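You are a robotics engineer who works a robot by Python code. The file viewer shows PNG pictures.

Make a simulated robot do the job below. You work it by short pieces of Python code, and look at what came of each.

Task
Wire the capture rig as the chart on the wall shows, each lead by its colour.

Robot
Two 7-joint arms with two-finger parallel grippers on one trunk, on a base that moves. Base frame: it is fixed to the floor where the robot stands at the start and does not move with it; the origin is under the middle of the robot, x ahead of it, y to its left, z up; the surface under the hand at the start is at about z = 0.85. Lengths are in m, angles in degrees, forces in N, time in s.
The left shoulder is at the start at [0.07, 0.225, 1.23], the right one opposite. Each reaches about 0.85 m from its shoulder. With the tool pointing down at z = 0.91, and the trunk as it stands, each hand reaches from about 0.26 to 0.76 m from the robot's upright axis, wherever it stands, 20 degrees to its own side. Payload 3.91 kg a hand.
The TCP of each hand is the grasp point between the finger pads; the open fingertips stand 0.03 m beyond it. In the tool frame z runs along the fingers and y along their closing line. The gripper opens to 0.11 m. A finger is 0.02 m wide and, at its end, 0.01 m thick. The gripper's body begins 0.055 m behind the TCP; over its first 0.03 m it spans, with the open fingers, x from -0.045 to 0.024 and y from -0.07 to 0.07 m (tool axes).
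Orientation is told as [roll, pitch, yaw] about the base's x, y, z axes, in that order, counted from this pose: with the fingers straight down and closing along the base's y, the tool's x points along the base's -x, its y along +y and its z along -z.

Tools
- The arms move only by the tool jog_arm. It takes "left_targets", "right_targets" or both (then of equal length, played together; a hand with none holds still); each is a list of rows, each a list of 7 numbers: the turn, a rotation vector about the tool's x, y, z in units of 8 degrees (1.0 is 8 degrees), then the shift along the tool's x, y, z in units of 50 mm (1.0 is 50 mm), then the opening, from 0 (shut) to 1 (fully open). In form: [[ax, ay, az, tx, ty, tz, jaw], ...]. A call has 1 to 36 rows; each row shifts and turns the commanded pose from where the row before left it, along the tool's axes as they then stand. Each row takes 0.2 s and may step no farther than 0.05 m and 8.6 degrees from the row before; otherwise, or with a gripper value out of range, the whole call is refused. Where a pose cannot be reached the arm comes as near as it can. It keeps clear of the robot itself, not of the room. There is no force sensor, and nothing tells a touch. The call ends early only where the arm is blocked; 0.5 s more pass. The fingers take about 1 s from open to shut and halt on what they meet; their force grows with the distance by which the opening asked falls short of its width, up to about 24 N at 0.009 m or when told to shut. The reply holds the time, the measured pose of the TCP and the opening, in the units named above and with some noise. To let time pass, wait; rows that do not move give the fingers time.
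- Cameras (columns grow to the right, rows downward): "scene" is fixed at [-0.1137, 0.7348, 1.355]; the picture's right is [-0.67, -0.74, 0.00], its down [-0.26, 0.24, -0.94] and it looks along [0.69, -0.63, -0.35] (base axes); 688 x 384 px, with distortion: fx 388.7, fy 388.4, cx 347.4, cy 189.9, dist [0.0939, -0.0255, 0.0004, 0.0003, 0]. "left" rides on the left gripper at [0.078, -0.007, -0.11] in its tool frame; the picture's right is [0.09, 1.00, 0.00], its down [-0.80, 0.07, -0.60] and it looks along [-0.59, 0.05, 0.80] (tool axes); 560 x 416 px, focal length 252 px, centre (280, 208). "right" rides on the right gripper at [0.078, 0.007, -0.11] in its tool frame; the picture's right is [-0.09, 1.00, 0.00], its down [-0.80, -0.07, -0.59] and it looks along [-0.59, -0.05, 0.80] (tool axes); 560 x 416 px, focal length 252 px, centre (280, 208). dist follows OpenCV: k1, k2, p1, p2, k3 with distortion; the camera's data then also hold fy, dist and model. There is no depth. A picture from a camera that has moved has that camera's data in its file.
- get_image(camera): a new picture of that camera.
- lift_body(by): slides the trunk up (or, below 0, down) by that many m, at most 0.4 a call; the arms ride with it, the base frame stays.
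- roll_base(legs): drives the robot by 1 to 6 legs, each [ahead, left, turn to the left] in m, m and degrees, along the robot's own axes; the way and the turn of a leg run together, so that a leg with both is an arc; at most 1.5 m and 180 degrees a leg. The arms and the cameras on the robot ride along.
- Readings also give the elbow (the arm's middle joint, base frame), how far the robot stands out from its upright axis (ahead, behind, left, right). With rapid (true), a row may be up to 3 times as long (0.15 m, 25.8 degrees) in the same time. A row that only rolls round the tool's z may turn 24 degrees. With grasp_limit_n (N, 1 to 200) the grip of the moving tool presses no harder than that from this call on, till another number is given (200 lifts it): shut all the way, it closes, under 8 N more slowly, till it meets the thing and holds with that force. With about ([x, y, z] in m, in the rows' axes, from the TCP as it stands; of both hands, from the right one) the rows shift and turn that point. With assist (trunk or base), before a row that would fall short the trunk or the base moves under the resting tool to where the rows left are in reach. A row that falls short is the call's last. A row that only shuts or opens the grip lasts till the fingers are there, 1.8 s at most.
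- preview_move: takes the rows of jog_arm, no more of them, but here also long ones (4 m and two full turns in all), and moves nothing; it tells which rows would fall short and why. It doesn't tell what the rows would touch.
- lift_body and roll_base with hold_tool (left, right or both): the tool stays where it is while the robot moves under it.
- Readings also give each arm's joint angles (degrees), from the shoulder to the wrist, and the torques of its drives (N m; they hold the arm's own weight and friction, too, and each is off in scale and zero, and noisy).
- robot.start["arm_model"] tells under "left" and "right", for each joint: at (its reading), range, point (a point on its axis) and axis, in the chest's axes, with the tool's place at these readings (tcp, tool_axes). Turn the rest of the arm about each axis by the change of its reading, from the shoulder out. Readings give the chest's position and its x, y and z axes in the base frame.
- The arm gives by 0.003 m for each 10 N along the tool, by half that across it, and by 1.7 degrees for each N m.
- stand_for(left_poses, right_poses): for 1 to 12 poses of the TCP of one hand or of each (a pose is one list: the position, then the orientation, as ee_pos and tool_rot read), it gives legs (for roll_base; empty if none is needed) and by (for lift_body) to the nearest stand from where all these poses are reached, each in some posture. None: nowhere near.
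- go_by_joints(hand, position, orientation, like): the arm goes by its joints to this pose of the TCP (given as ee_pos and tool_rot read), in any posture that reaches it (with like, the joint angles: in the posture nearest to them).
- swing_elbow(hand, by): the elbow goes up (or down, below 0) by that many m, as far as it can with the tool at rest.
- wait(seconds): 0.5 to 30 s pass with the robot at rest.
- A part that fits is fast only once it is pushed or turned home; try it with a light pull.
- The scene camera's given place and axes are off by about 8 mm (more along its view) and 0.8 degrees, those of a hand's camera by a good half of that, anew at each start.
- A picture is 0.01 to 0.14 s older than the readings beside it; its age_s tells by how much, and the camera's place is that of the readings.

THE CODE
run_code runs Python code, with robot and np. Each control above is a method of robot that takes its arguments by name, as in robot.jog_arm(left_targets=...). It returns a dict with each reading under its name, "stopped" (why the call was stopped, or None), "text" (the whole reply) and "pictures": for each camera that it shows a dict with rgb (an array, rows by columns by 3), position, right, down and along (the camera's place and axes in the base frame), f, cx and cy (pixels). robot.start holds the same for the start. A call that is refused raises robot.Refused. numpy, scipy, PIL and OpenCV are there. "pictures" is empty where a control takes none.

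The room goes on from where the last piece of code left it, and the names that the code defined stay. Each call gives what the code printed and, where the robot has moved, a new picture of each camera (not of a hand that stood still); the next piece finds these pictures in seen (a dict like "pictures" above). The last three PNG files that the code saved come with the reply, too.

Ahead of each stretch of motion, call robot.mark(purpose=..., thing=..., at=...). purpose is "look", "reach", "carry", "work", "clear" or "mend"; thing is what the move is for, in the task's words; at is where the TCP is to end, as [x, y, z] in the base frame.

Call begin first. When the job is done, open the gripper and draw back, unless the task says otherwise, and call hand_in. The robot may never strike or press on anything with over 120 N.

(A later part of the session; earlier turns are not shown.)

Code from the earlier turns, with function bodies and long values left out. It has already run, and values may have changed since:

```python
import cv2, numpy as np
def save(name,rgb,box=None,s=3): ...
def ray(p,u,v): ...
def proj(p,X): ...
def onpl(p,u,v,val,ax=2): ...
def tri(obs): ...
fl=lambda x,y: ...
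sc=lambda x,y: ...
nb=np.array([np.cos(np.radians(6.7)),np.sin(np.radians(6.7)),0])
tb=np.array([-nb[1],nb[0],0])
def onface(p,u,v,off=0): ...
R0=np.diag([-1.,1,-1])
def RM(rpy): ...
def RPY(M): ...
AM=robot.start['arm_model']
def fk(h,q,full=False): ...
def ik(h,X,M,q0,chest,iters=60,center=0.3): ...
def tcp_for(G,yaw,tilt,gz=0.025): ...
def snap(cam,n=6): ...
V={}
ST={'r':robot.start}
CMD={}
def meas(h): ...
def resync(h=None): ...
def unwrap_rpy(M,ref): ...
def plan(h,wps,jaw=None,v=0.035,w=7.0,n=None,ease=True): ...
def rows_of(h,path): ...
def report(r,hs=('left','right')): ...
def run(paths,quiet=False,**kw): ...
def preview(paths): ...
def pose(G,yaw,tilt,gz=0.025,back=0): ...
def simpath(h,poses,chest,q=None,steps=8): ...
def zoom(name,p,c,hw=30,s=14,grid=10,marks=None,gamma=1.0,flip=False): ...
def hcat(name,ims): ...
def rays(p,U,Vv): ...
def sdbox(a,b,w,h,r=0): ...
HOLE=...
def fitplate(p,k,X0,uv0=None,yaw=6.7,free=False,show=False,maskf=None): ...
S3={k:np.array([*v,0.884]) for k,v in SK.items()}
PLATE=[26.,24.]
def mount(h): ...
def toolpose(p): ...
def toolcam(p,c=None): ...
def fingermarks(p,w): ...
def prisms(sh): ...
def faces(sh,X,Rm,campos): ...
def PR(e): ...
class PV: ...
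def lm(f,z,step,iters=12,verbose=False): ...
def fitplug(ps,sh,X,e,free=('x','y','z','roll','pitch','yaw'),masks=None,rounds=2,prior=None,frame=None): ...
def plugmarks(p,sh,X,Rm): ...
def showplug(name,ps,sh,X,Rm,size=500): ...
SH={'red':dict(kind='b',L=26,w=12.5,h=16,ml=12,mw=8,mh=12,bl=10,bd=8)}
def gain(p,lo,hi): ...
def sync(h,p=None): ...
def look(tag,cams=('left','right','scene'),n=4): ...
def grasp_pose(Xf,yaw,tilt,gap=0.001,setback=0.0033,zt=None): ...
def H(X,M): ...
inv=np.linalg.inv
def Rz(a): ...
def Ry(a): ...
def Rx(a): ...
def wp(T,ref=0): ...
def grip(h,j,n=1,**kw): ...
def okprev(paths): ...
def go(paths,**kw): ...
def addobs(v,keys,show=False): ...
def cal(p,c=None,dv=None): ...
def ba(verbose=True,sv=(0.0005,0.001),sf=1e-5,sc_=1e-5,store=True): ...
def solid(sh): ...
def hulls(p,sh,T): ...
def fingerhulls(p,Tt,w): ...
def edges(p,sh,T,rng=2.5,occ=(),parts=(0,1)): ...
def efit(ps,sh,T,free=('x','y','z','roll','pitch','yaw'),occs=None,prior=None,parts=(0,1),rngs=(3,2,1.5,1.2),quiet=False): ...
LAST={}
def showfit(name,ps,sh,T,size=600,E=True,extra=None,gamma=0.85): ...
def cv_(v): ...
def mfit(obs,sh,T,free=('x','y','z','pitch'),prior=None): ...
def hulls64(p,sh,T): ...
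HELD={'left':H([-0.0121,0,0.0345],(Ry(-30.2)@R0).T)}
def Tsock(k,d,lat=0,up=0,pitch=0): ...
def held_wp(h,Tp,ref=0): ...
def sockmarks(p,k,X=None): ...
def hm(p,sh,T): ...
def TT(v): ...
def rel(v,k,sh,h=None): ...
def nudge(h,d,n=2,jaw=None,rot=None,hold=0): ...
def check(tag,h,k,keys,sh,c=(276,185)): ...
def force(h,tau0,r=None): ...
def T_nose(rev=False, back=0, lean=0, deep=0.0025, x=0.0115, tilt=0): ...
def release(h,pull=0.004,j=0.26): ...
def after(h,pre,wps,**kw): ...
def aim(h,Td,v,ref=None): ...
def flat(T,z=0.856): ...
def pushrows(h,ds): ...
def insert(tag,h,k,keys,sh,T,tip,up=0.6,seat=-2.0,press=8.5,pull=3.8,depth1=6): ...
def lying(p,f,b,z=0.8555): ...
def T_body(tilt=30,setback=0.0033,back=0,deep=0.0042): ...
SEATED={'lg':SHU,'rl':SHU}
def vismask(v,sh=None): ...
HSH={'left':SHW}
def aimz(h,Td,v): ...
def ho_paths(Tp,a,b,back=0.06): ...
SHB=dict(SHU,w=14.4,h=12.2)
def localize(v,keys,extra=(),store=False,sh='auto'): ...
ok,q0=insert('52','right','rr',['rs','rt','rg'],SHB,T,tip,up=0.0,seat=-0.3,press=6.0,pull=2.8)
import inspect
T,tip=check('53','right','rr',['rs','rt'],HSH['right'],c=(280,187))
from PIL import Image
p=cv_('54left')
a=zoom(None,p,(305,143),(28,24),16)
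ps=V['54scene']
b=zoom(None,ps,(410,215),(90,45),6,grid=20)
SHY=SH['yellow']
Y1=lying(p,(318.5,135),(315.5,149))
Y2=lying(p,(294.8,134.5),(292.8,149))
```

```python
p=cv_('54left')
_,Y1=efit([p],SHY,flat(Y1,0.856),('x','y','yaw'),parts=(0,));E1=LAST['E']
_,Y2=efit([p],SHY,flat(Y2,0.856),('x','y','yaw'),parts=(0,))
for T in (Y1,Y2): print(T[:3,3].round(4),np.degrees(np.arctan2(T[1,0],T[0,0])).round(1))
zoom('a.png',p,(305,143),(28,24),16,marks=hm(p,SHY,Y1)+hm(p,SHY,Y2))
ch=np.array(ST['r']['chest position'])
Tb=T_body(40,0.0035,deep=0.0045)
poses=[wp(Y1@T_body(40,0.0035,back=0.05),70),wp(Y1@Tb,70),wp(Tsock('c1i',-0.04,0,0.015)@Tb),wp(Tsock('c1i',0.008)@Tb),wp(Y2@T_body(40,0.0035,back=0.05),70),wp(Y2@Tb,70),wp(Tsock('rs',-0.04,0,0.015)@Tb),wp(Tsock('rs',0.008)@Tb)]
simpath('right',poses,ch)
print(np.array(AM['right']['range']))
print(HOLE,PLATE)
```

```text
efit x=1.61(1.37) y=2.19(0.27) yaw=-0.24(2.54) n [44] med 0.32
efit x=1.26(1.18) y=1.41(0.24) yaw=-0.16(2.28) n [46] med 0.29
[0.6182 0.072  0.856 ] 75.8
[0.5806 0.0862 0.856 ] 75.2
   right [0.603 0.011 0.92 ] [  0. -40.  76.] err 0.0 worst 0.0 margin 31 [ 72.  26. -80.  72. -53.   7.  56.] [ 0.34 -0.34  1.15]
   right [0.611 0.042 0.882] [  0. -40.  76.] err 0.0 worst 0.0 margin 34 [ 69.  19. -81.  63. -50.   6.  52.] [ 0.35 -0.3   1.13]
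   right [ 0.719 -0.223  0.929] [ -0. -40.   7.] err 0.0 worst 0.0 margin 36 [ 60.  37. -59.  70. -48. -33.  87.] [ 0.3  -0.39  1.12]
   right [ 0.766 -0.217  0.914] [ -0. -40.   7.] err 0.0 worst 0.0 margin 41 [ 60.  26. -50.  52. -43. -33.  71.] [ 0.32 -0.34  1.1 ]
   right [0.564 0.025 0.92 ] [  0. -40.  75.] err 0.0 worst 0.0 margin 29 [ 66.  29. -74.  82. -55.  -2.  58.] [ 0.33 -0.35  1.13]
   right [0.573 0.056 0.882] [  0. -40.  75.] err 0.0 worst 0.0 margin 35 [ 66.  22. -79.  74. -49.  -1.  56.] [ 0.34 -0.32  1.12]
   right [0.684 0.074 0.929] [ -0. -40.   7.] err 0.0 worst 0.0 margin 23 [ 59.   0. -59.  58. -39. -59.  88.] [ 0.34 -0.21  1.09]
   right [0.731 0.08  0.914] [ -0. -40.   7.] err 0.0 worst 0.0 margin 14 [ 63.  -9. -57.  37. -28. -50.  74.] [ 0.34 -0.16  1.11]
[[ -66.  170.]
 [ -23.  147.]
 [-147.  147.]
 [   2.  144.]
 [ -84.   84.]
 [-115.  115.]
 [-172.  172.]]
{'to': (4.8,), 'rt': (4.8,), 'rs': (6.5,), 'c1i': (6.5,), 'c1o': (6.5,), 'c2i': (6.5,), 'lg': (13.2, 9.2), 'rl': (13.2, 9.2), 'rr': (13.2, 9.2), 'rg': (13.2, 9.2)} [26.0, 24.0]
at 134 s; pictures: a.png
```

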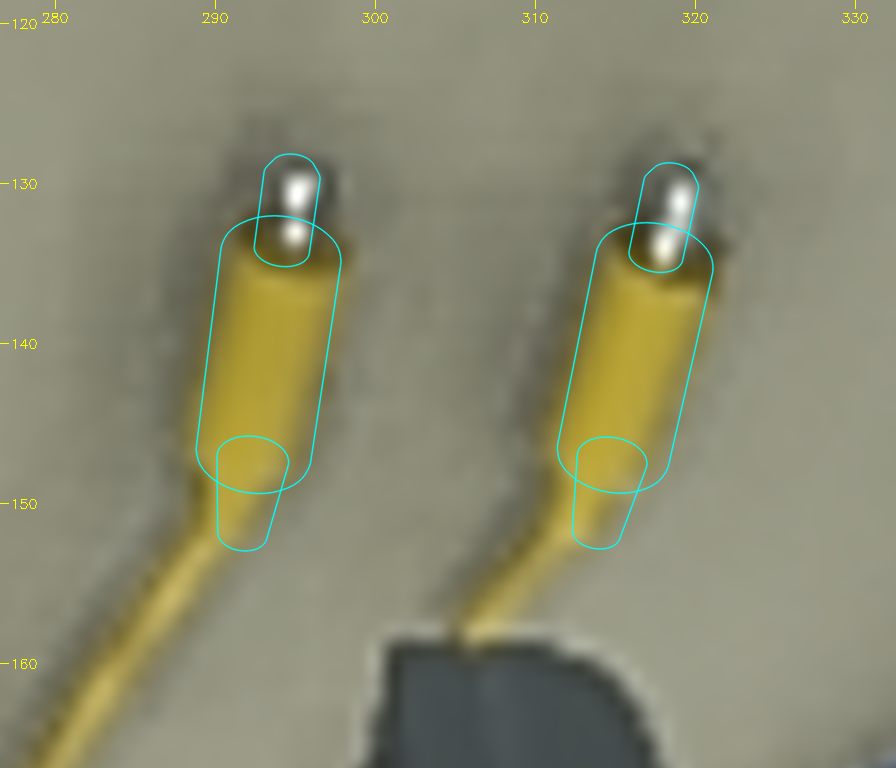

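```python
h='right'
robot.mark(purpose='clear',thing='blue plug in RECORDER RIGHT',at=(CMD[h][0]-CMD[h][1][:,2]*0.05).tolist())
X,M=CMD[h]
pre=release(h,pull=0.0018,j=0.24)
Xb=X-M[:,2]*0.05
hov=wp(Y1@T_body(40,0.0035,back=0.05,deep=0.0045),70)
path=after(h,pre,[(Xb,[0,-31,6.8]),([0.648,0.015,0.962],[0,-36,35]),hov],v=0.028,w=7)
for q in path: print(q[0].round(3),RPY(q[1]).round(0),q[2])
print(okprev({h:path}))
```

```text
[0.731 0.023 0.916] [  0. -30.   7.] 0.0
[0.731 0.023 0.916] [  0. -30.   7.] 0.24
[0.731 0.023 0.916] [  0. -30.   7.] 0.24
[0.724 0.022 0.93 ] [  0. -30.   7.] 0.24
[0.712 0.02  0.953] [  0. -31.   7.] 0.24
[0.69  0.018 0.961] [ -0. -32.  10.] 0.24
[0.676 0.017 0.961] [  0. -33.  16.] 0.24
[0.666 0.016 0.962] [  0. -34.  23.] 0.24
[0.656 0.016 0.962] [  0. -35.  29.] 0.24
[0.647 0.015 0.962] [  0. -36.  35.] 0.24
[0.638 0.014 0.96 ] [  0. -37.  42.] 0.24
[0.629 0.013 0.956] [ -0. -38.  48.] 0.24
[0.622 0.013 0.95 ] [ -0. -38.  55.] 0.24
[0.614 0.012 0.942] [ -0. -39.  61.] 0.24
[0.608 0.011 0.933] [  0. -40.  68.] 0.24
[0.604 0.011 0.924] [  0. -40.  73.] 0.24
[0.603 0.011 0.92 ] [  0. -40.  76.] 0.24
(True, 'every row is in reach')
at 134 s; pictures: scene
```

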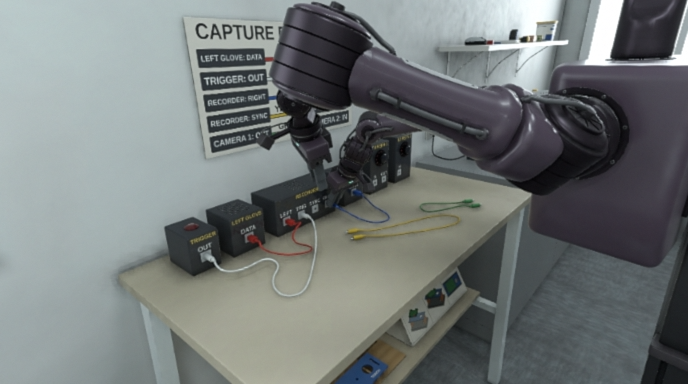

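```python
go({h:path[:5]},quiet=True)
SEATED['rr']=SHB; HSH['right']=None
robot.mark(purpose='reach',thing='yellow lead, first plug',at=wp(Y1@Tb)[0].tolist())
go({h:path[5:]})
look('55',('right',))
p=cv_('55right')
c=proj(p,Y1[:3,3]-Y1[:3,0]*0.013)
hcat('a.png',[zoom(None,p,c,(32,32),14,marks=hm(p,SHY,Y1)),zoom(None,p,c,(32,32),14)])
```

```text
right [0.6025 0.01   0.9201] [0.2, -40.1, 75.7] w 0.0261 meas-cmd mm [-0.1 -0.7  0.1] deg [0.13 0.12 0.04] q [87.6, 26.1, -106.8, 76.3, -34.3, 17.4, 71.7]
right true [0.6025 0.0091 0.9212] [  0.19 -40.08  75.63] true-cmd [-0.1 -1.6  1.2] read-true [-0.   0.9 -1.1]
at 139 s; pictures: scene, right, a.png
```

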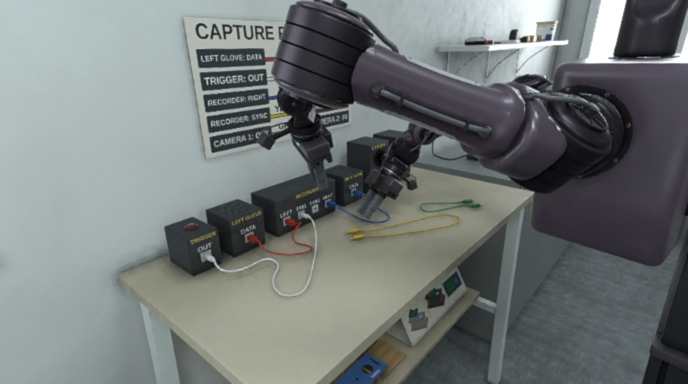

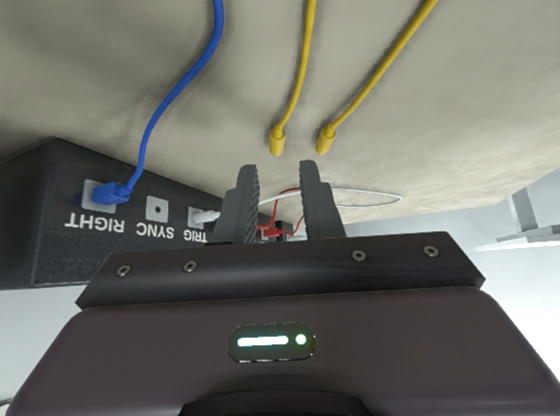

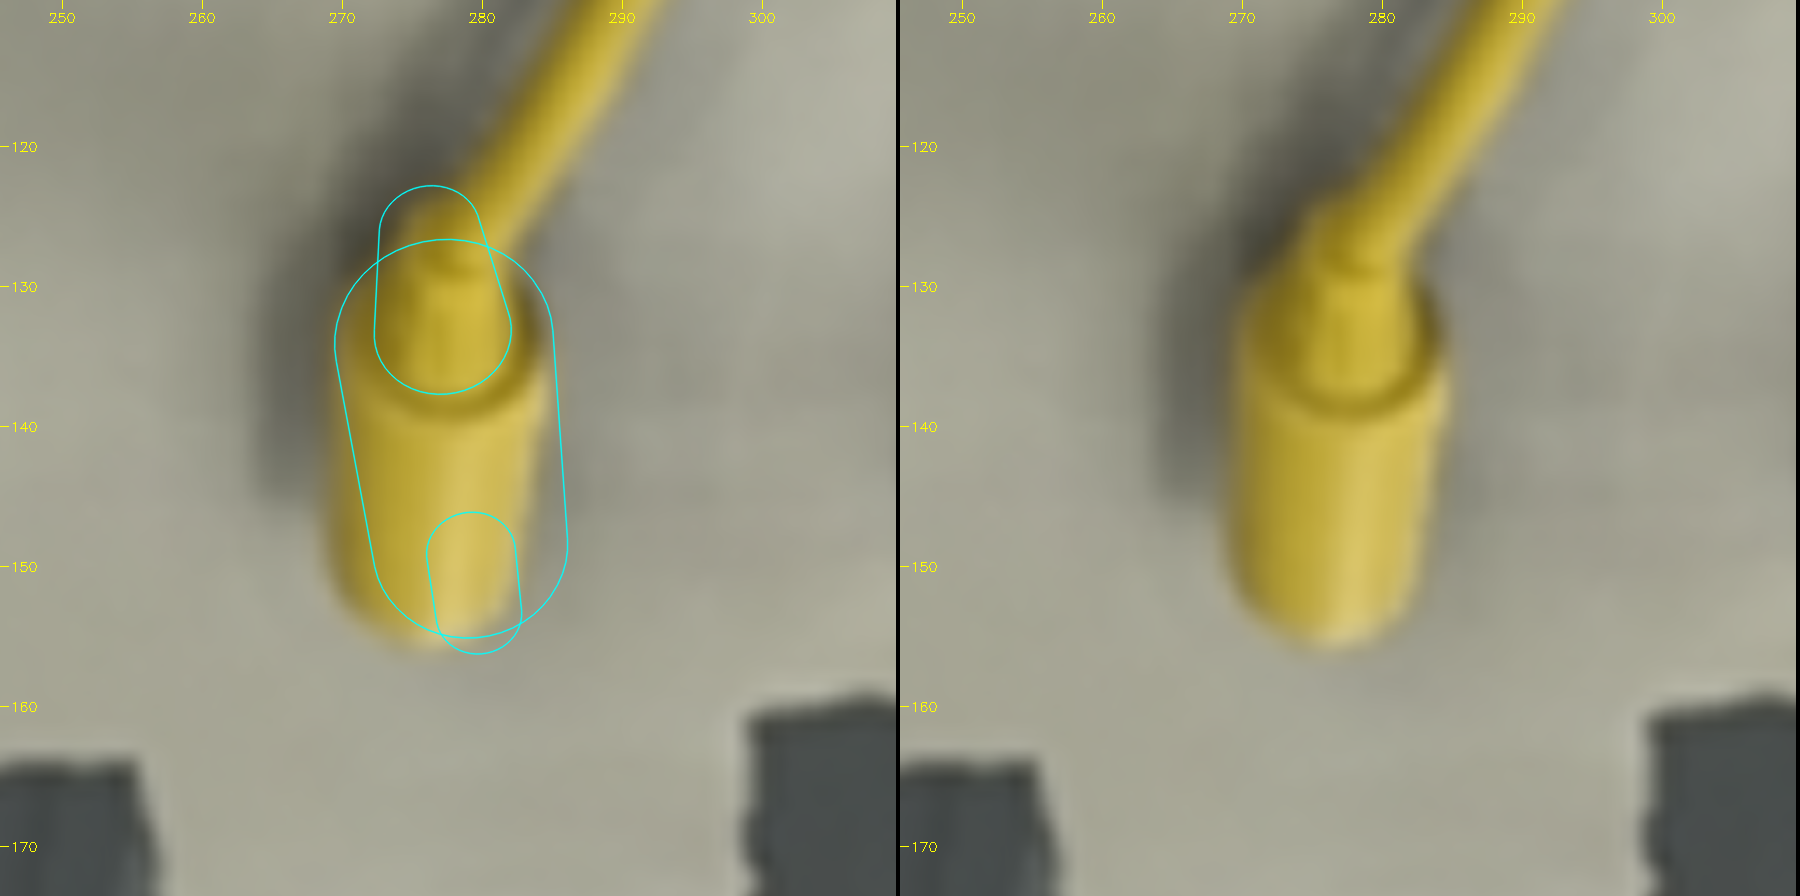

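```python
localize('55right',['rs','rr','rt'])
look('55',('left',));localize('55left',['rl','rt','rs'])
p=cv_('55right');pl=cv_('55left')
_,Y1a=efit([p],SHY,Y1@H([0,0,0],Rz(-5)),('x','y','yaw'),parts=(0,))
s1,Y1b=efit([p,pl],SHY,Y1a,('x','y','z','yaw','L','w'),parts=(0,))
showfit('a.png',[p,pl],s1,Y1b,800)
_,Y2a=efit([p],SHY,Y2@H([0,0,0],Rz(-5)),('x','y','yaw'),parts=(0,))
s2,Y2b=efit([p,pl],SHY,Y2a,('x','y','z','yaw','L','w'),parts=(0,))
showfit('b.png',[p,pl],s2,Y2b,800)
for T in (Y1a,Y1b,Y2a,Y2b): print(T[:3,3].round(4),np.degrees(np.arctan2(T[1,0],T[0,0])).round(1))
```

```text
loc 55right ['rs:ok', 'rr:ok', 'rt:ok'] [-0.69 -0.62 -0.77] res [-0.4  0.4  0.2 -1.   0.9  0.2]
left true [0.5303 0.2403 1.0891] [  14.75  -15.1  -109.76] true-cmd [ 0.3  0.3 -0.9] read-true [1.1 0.7 0.4]
loc 55left ['rl:ok', 'rt:ok', 'rs:ok'] [0.67 0.3  0.9 ] res [-0.1 -0.2  0.2 -0.2  0.   0.3]
efit x=-1.45(0.29) y=-2.27(0.10) yaw=-0.58(0.50) n [91] med 0.2
efit x=2.97(0.71) y=0.08(0.14) z=-1.35(0.29) yaw=-0.13(0.55) L=25.60(1.03) w=11.41(0.25) n [86, 43] med 0.09
efit x=-1.67(0.33) y=-3.21(0.12) yaw=-1.47(0.54) n [95] med 0.18
efit x=3.31(0.63) y=1.12(0.19) z=-1.70(0.23) yaw=1.01(0.61) L=25.75(0.98) w=11.59(0.25) n [90, 46] med 0.16
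[0.6198 0.0699 0.856 ] 70.2
[0.6208 0.0727 0.8546] 70.1
[0.583  0.0836 0.856 ] 68.7
[0.5832 0.0871 0.8543] 69.7
at 139 s; pictures: a.png, b.png
```

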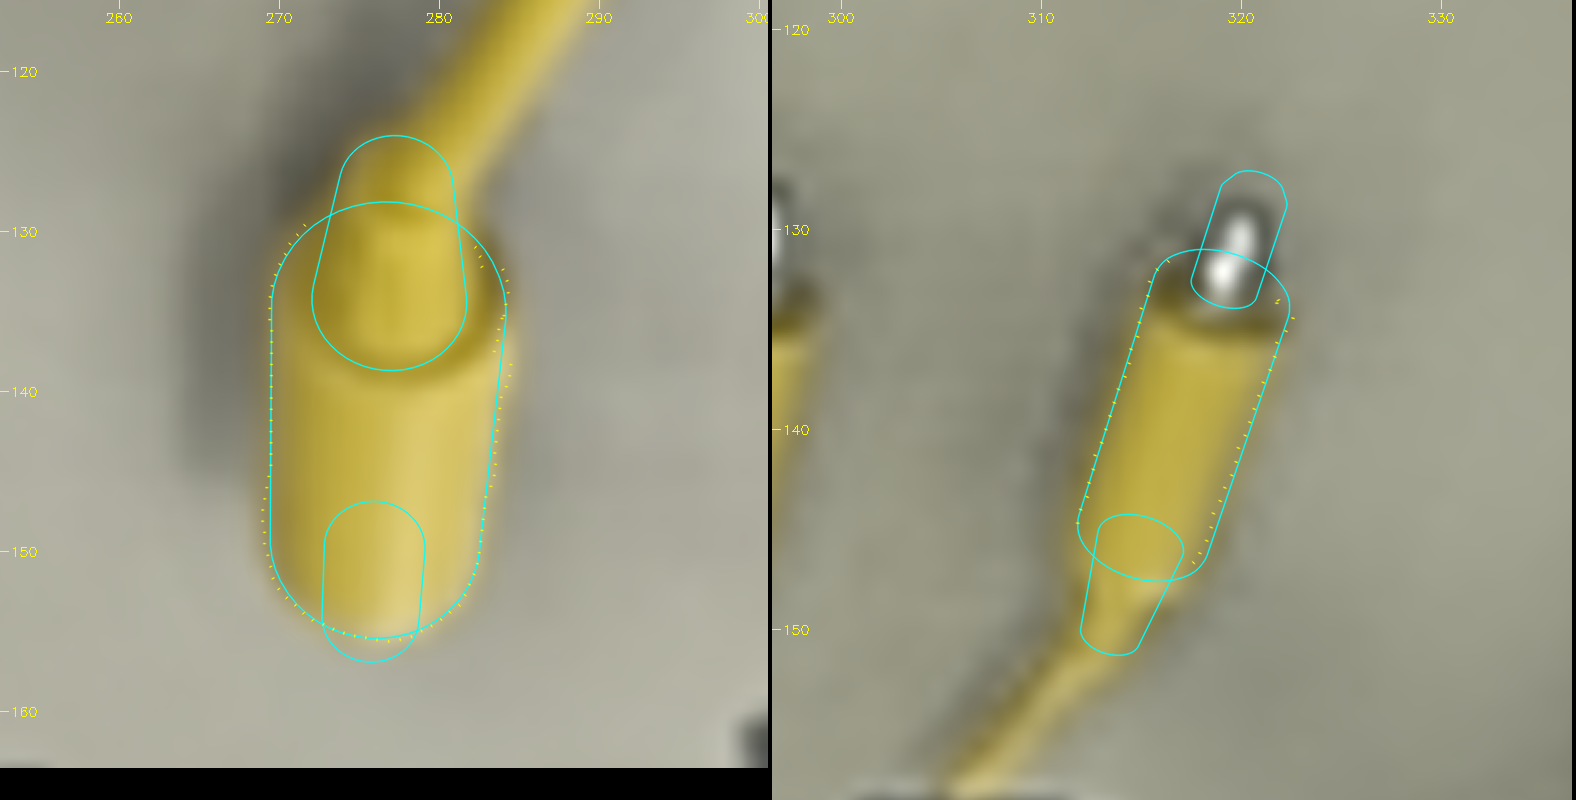

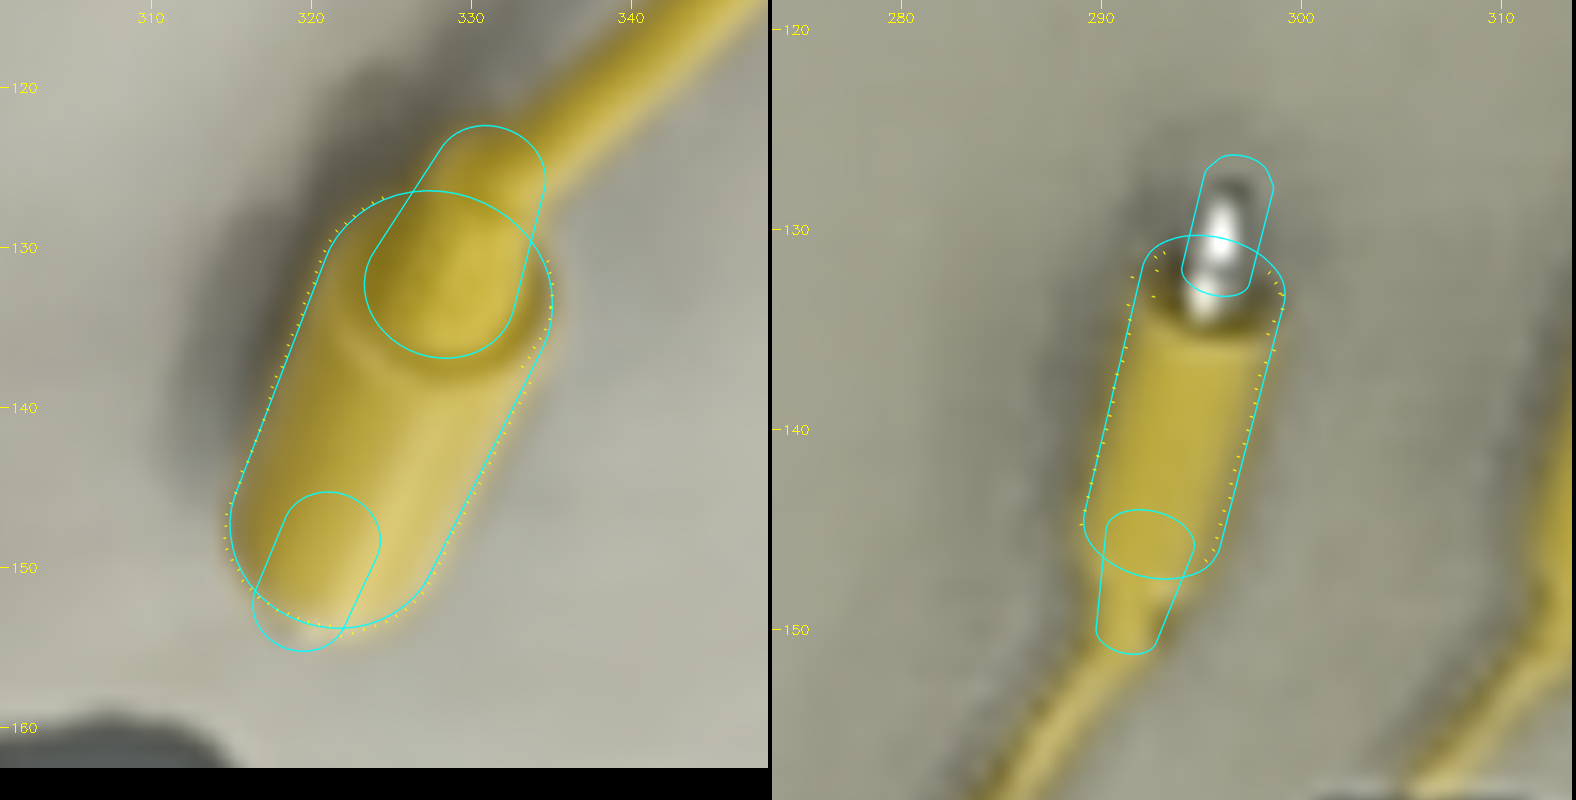

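```python
SHY=dict(SHY,w=11.5,h=11.5,L=25.6,bd=7.2)
_,Y1=efit([p],SHY,flat(Y1a,0.8555),('x','y','yaw'),parts=(0,))
_,Y2=efit([p],SHY,flat(Y2a,0.8555),('x','y','yaw'),parts=(0,))
for T in (Y1,Y2): print(T[:3,3].round(4),np.degrees(np.arctan2(T[1,0],T[0,0])).round(1))
Tb=T_body(40,0.0028,deep=0.0044)
Td=Y1@Tb
X,e=aimz('right',Td,'55right');print(X,e)
Xm=X-RM(e)[:,2]*0.018
go({'right':plan('right',[(Xm,e),(X,e)],v=0.016)})
look('56',('right','left'))
localize('56right',['rs','rr','rt']);localize('56left',['rl','rt','rs'])
p=cv_('56right');pl=cv_('56left')
c=proj(p,Y1[:3,3]-Y1[:3,0]*0.013);cl=proj(pl,Y1[:3,3]-Y1[:3,0]*0.013)
hcat('a.png',[zoom(None,p,c,(40,36),12,marks=hm(p,SHY,Y1)),zoom(None,pl,cl,(30,30),14,marks=hm(pl,SHY,Y1))])
print((inv(Y1)@TT('56right'))[:3,3]*1000,Tb[:3,3]*1000)
```

```text
efit x=1.22(0.28) y=0.01(0.11) yaw=-0.07(0.35) n [87] med 0.14
efit x=1.09(0.26) y=0.45(0.11) yaw=1.03(0.35) n [91] med 0.09
[0.6202 0.071  0.8555] 70.1
[0.583  0.0847 0.8555] 69.8
[0.6107 0.0446 0.8803] [ -0.224  -39.923   70.3002]
right [0.6109 0.0451 0.8818] [-0.3, -40.1, 70.6] w 0.0261 meas-cmd mm [0.2 0.5 1.5] deg [ 0.15 -0.11  0.25] q [82.1, 19.6, -105.9, 70.5, -31.3, 10.8, 74.6]
right true [0.6102 0.0454 0.8815] [ -0.35 -40.22  70.63] true-cmd [-0.5  0.7  1.2] read-true [ 0.7 -0.3  0.3]
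left true [0.5301 0.2404 1.0891] [  14.75  -15.1  -109.76] true-cmd [ 0.1  0.4 -0.9] read-true [1.3 0.8 0.4]
loc 56right ['rs:ok', 'rr:ok', 'rt:ok'] [-0.28 -1.89  0.17] res [-1.   0.2  0.4 -1.2  2.   1.1]
loc 56left ['rl:ok', 'rt:ok', 'rs:ok'] [0.76 0.43 0.8 ] res [-0.1 -0.1  0.2 -0.3  0.1  0.3]
[-29.3687   0.3084  26.2424] [-30.3869   0.      25.7753]
at 141 s; pictures: scene, right, a.png
```

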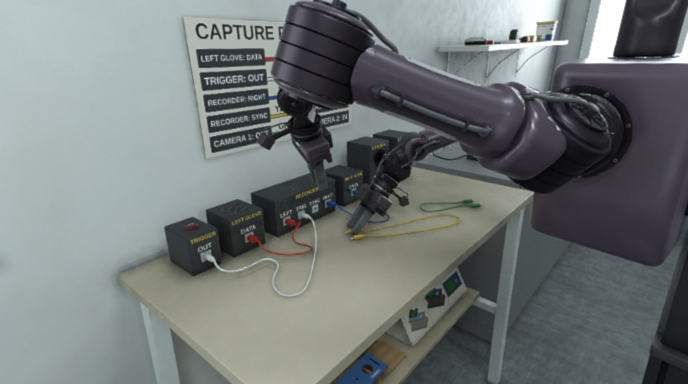

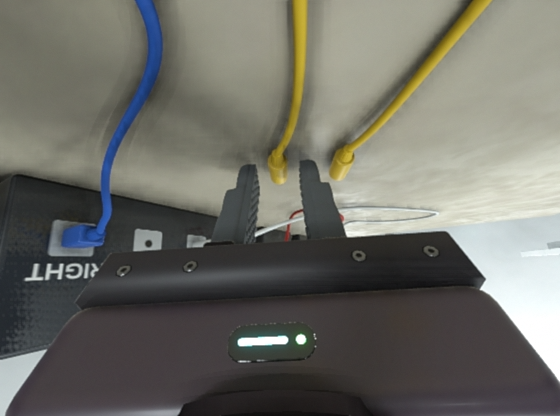

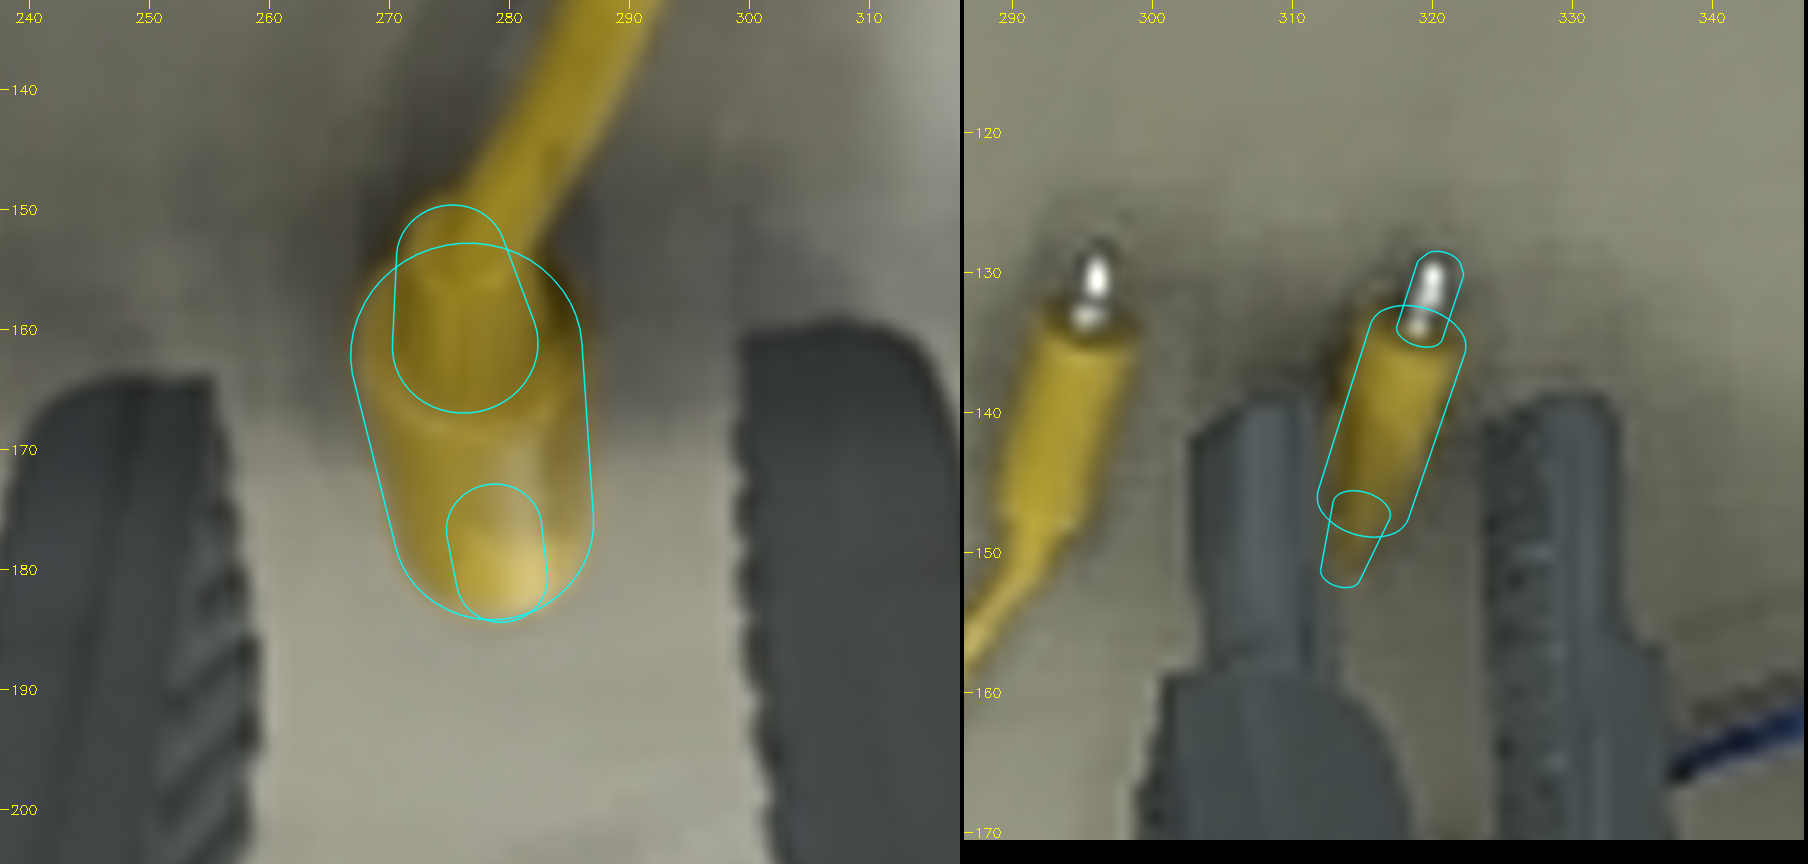

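```python
grip('right',0.0)
look('57',('right','left'))
localize('57right',['rs','rr']);localize('57left',['rl','rt','rs'])
p=cv_('57right');pl=cv_('57left')
G=inv(TT('56right'))@Y1;G[1,3]=0;G[:3,:3]=(Ry(-40)@R0).T
HELD['right']=G;HSH['right']=SHY
T=TT('57right')@G
c=proj(p,Y1[:3,3]-Y1[:3,0]*0.013);cl=proj(pl,Y1[:3,3]-Y1[:3,0]*0.013)
hcat('a.png',[zoom(None,p,c,(36,36),12,marks=hm(p,SHY,T),gamma=0.7),zoom(None,pl,cl,(30,30),14,marks=hm(pl,SHY,T))])
print(G[:3,3]*1000)
```

```text
right [0.6097 0.0449 0.8818] [-0.3, -39.9, 70.5] w 0.0105 meas-cmd mm [-1.   0.3  1.5] deg [-0.04 -0.05  0.15] q [82.1, 19.6, -105.9, 70.6, -31.4, 10.7, 74.7]
right true [0.6096 0.0458 0.8834] [ -0.26 -40.1   70.54] true-cmd [-1.1  1.2  3.1] read-true [ 0.1 -0.9 -1.6]
left true [0.5303 0.2404 1.0891] [  14.75  -15.11 -109.76] true-cmd [ 0.3  0.4 -0.9] read-true [1.1 0.7 0.4]
loc 57right ['rs:ok', 'rr:ok'] [ 0.02 -1.66 -1.56] res [ 0.1  0.4 -0.3 -1. ]
loc 57left ['rl:ok', 'rt:ok', 'rs:ok'] [0.69 0.31 0.82] res [-0.1 -0.2  0.2 -0.2  0.   0.2]
[-5.4435  0.     39.0069]
at 141 s; pictures: scene, right, a.png
```

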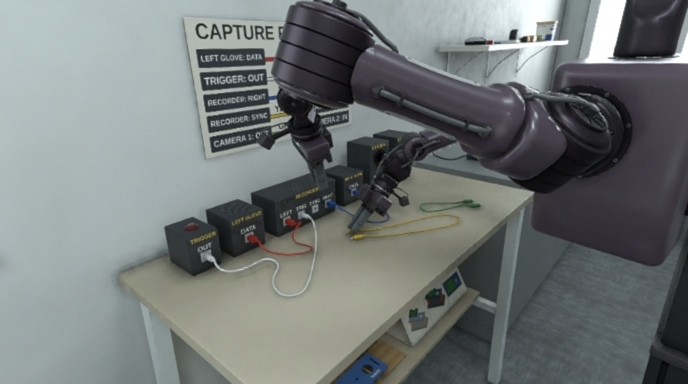

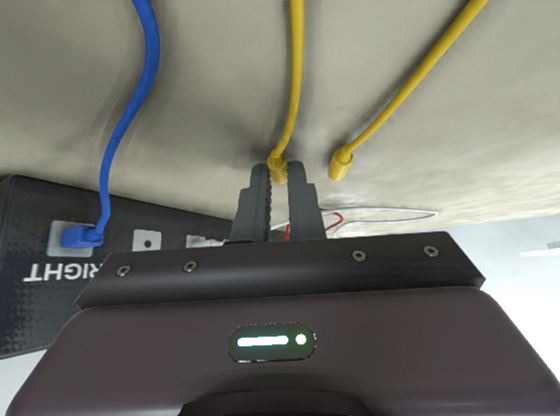

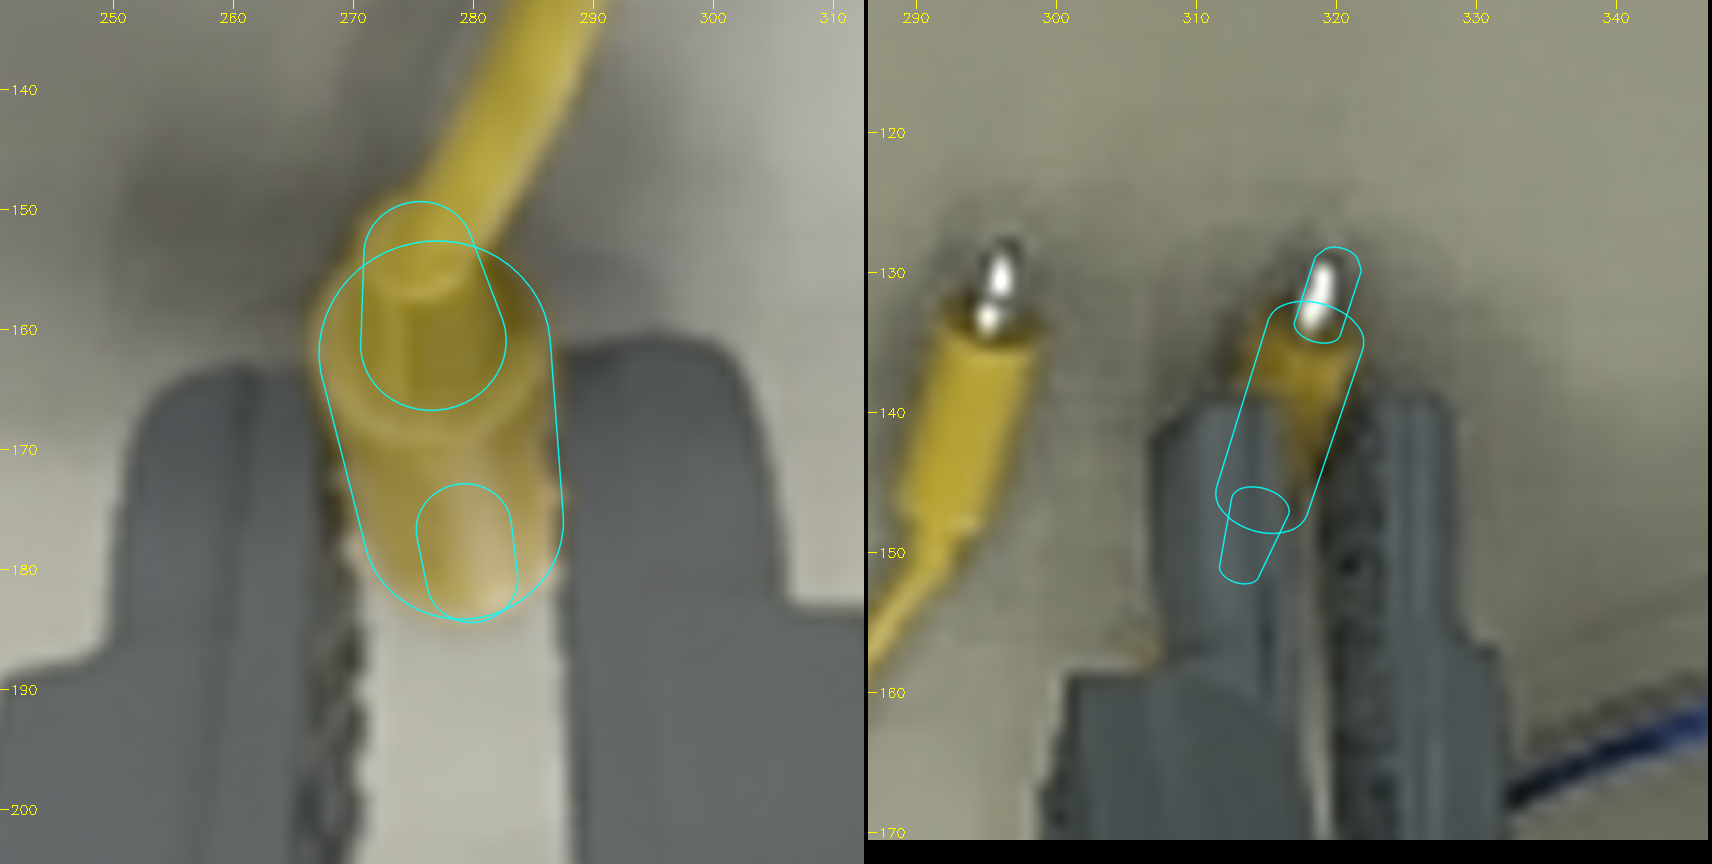

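```python
h='right'
# in-hand refit
_,Tf=efit([p],SHY,TT('57right')@HELD[h],('y','z'),parts=(0,),occs=None,rngs=(1.5,1.2))
print((inv(TT('57right'))@Tf)[:3,3]*1000)
robot.mark(purpose='carry',thing='yellow plug to CAMERA 1 IN',at=held_wp(h,Tsock('c1i',-0.022))[0].tolist())
wps=[held_wp(h,H([0.622,0.066,0.885],Rz(69)),60),
     held_wp(h,H([0.665,-0.02,0.942],Rz(50)),40),
     held_wp(h,H([0.712,-0.14,0.94],Rz(22)),20),
     held_wp(h,Tsock('c1i',-0.05,0.002,0.016)),
     held_wp(h,Tsock('c1i',-0.023,0,0.0))]
path=plan(h,wps,v=0.028,w=7)
for q in path: print(q[0].round(3),RPY(q[1]).round(0),q[2])
go({h:path})
T,tip=check('58',h,'c1i',['c1i','c1o','rg'],SHY,c=(280,180))
```

```text
efit y=-0.30(0.06) z=-0.22(0.12) n [98] med 0.2
[-5.3031 -0.2998 39.1742]
[0.611 0.043 0.896] [ -0. -40.  70.] 0.0
[0.613 0.033 0.922] [ -0. -40.  68.] 0.0
[0.62  0.016 0.941] [  0. -40.  64.] 0.0
[ 0.63  -0.005  0.956] [  0. -40.  59.] 0.0
[ 0.64  -0.028  0.966] [  0. -40.  54.] 0.0
[ 0.65  -0.053  0.968] [  0. -40.  47.] 0.0
[ 0.659 -0.078  0.968] [  0. -40.  41.] 0.0
[ 0.668 -0.104  0.968] [  0. -40.  34.] 0.0
[ 0.677 -0.129  0.967] [  0. -40.  27.] 0.0
[ 0.686 -0.155  0.966] [  0. -40.  21.] 0.0
[ 0.692 -0.181  0.96 ] [  0. -40.  15.] 0.0
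[ 0.698 -0.205  0.948] [  0. -40.  10.] 0.0
[ 0.709 -0.222  0.932] [  0. -40.   7.] 0.0
[ 0.728 -0.221  0.92 ] [  0. -40.   7.] 0.0
[ 0.737 -0.221  0.915] [  0. -40.   7.] 0.0
right [ 0.7365 -0.2207  0.9181] [-0.2, -40.0, 7.1] w 0.0105 meas-cmd mm [-0.7 -0.1  3.1] deg [-0.15 -0.02  0.27] q [84.6, 35.4, -102.2, 66.2, -37.0, -14.1, 110.5]
right true [ 0.7367 -0.2231  0.9165] [ -0.21 -40.1    6.97] true-cmd [-0.5 -2.5  1.5] read-true [-0.2  2.4  1.6]
loc 58right ['c1i:ok', 'c1o:ok', 'rg:ok'] [-1.53  1.88 -0.44] res [ 1.1  2.5 -0.8 -1.9 -0.5 -1.6]
front [-25.1   -0.34   1.07] tip [-15.6   -0.32   1.08] rpy [-0.15 -0.09  0.13]
at 145 s; pictures: scene, right, a.png
```

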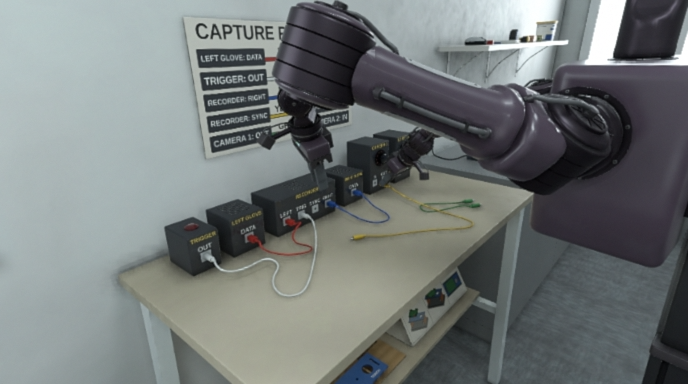

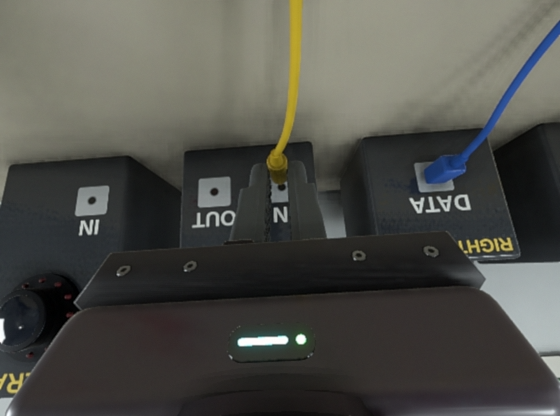

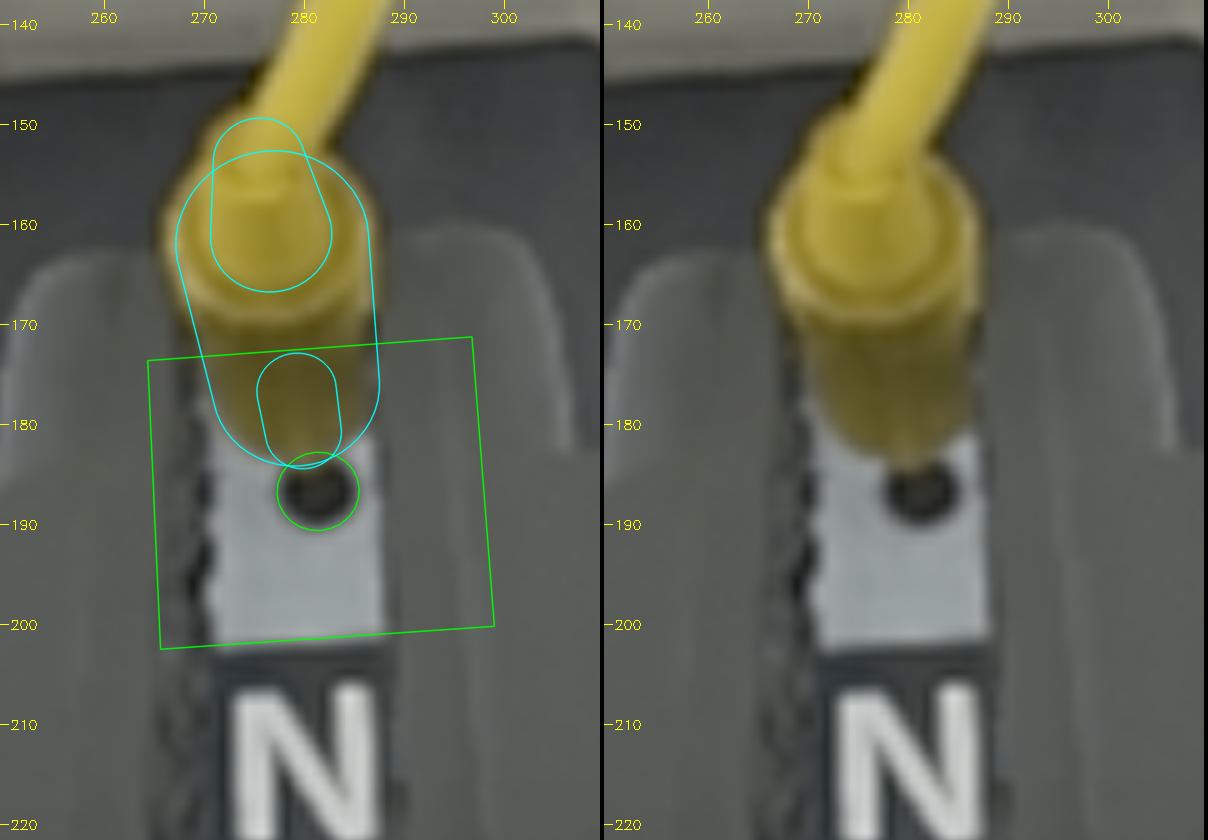

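```python
HELD['right']=inv(TT('57right'))@Tf
p=cv_('58right')
def circ(C,r): 
    a=np.linspace(0,2*np.pi,49);return proj(p,C+np.outer(np.cos(a),tb)*r+np.outer(np.sin(a),[0,0,1])*r)
print(tb,nb)
C=S3['c2i']-tb*0.027*np.sign(tb[1])+np.array([0,0,0.975-0.8886])
mk=[(circ(C,0.03),(0,255,0)),(circ(C-nb*0.02,0.022),(0,255,255))]
a=zoom(None,p,(60,300),(60,90),5,grid=20,marks=mk,gamma=0.55)
b=zoom(None,p,(60,300),(60,90),5,grid=20,gamma=0.55)
ps=snap('scene',4);c=zoom(None,ps,(390,165),(40,45),9,grid=20,gamma=0.6)
hcat('a.png',[a,b,c])
T,tip=rel('58right','c1i',SHY)
```

```text
[-0.1167  0.9932  0.    ] [0.9932 0.1167 0.    ]
front [-25.1   -0.64   0.85] tip [-15.6   -0.62   0.87] rpy [-0.15 -0.09  0.13]
at 145 s; pictures: a.png
```

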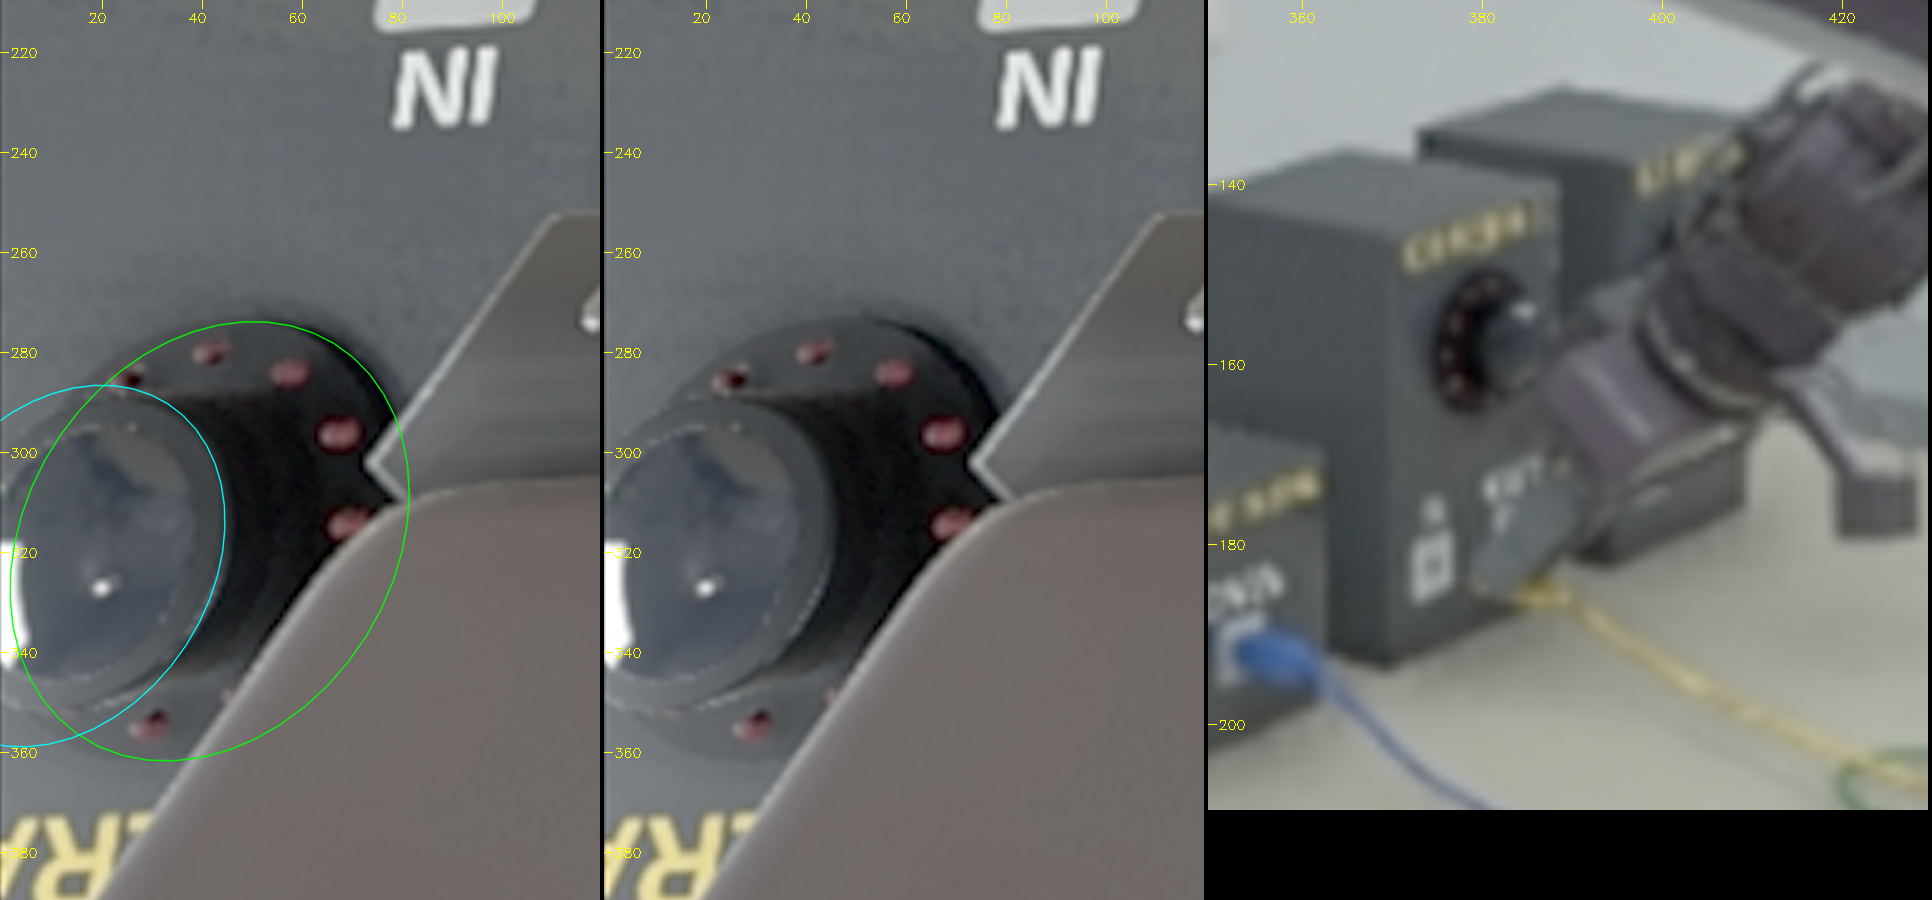

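```python
ok,q0=insert('59','right','c1i',['c1o','c2i','rg'],SHY,T,tip,up=0,seat=-0.5,press=6,pull=3.8,depth1=5)
```

```text
half-way force [ 9.6 -0.1 -1.1]
right true [ 0.7563 -0.2205  0.9162] [ -0.01 -39.55   6.82] true-cmd [-1.4 -3.   2.1] read-true [-0.2  1.8 -0.4]
loc 59aright ['c1o:ok', 'c2i:ok', 'rg:ok'] [-2.07  2.45 -0.52] res [ 0.8 -0.2 -0.5  0.2 -0.4 -0.2]
front [-6.1   0.13  0.23] tip [3.39 0.15 0.15] rpy [-0.05  0.46  0.08]
press force [21.2  0.  -5.9]
right true [ 0.7611 -0.218   0.9157] [  0.06 -39.39   6.72] true-cmd [-7.3 -1.6  1.6] read-true [-0.8 -0.9  0.1]
loc 59bright ['c1o:ok', 'c2i:ok', 'rg:ok'] [-1.    0.16 -0.28] res [ 0.1  0.2 -0.1  0.2 -0.1 -0.8]
front [-0.29 -0.18 -0.06] tip [ 9.21 -0.16 -0.16] rpy [-0.05  0.61  0.08]
overshoot 6.596468108977007
pull force [-5.8  1.1  2.3]
right true [ 0.7606 -0.2184  0.9161] [  0.19 -40.35   6.48] true-cmd [ 2.6 -0.8  2. ] read-true [-0.1  0.3 -0.1]
loc 59cright ['c1o:ok', 'c2i:ok', 'rg:ok'] [-1.16  0.65 -1.15] res [ 0.5 -0.1 -0.3  0.5 -0.4 -1. ]
front [-0.42 -0.16 -0.08] tip [ 9.08 -0.18 -0.02] rpy [-0.01 -0.34 -0.09]
HOLDS
at 148 s; pictures: scene, right, a.png
```

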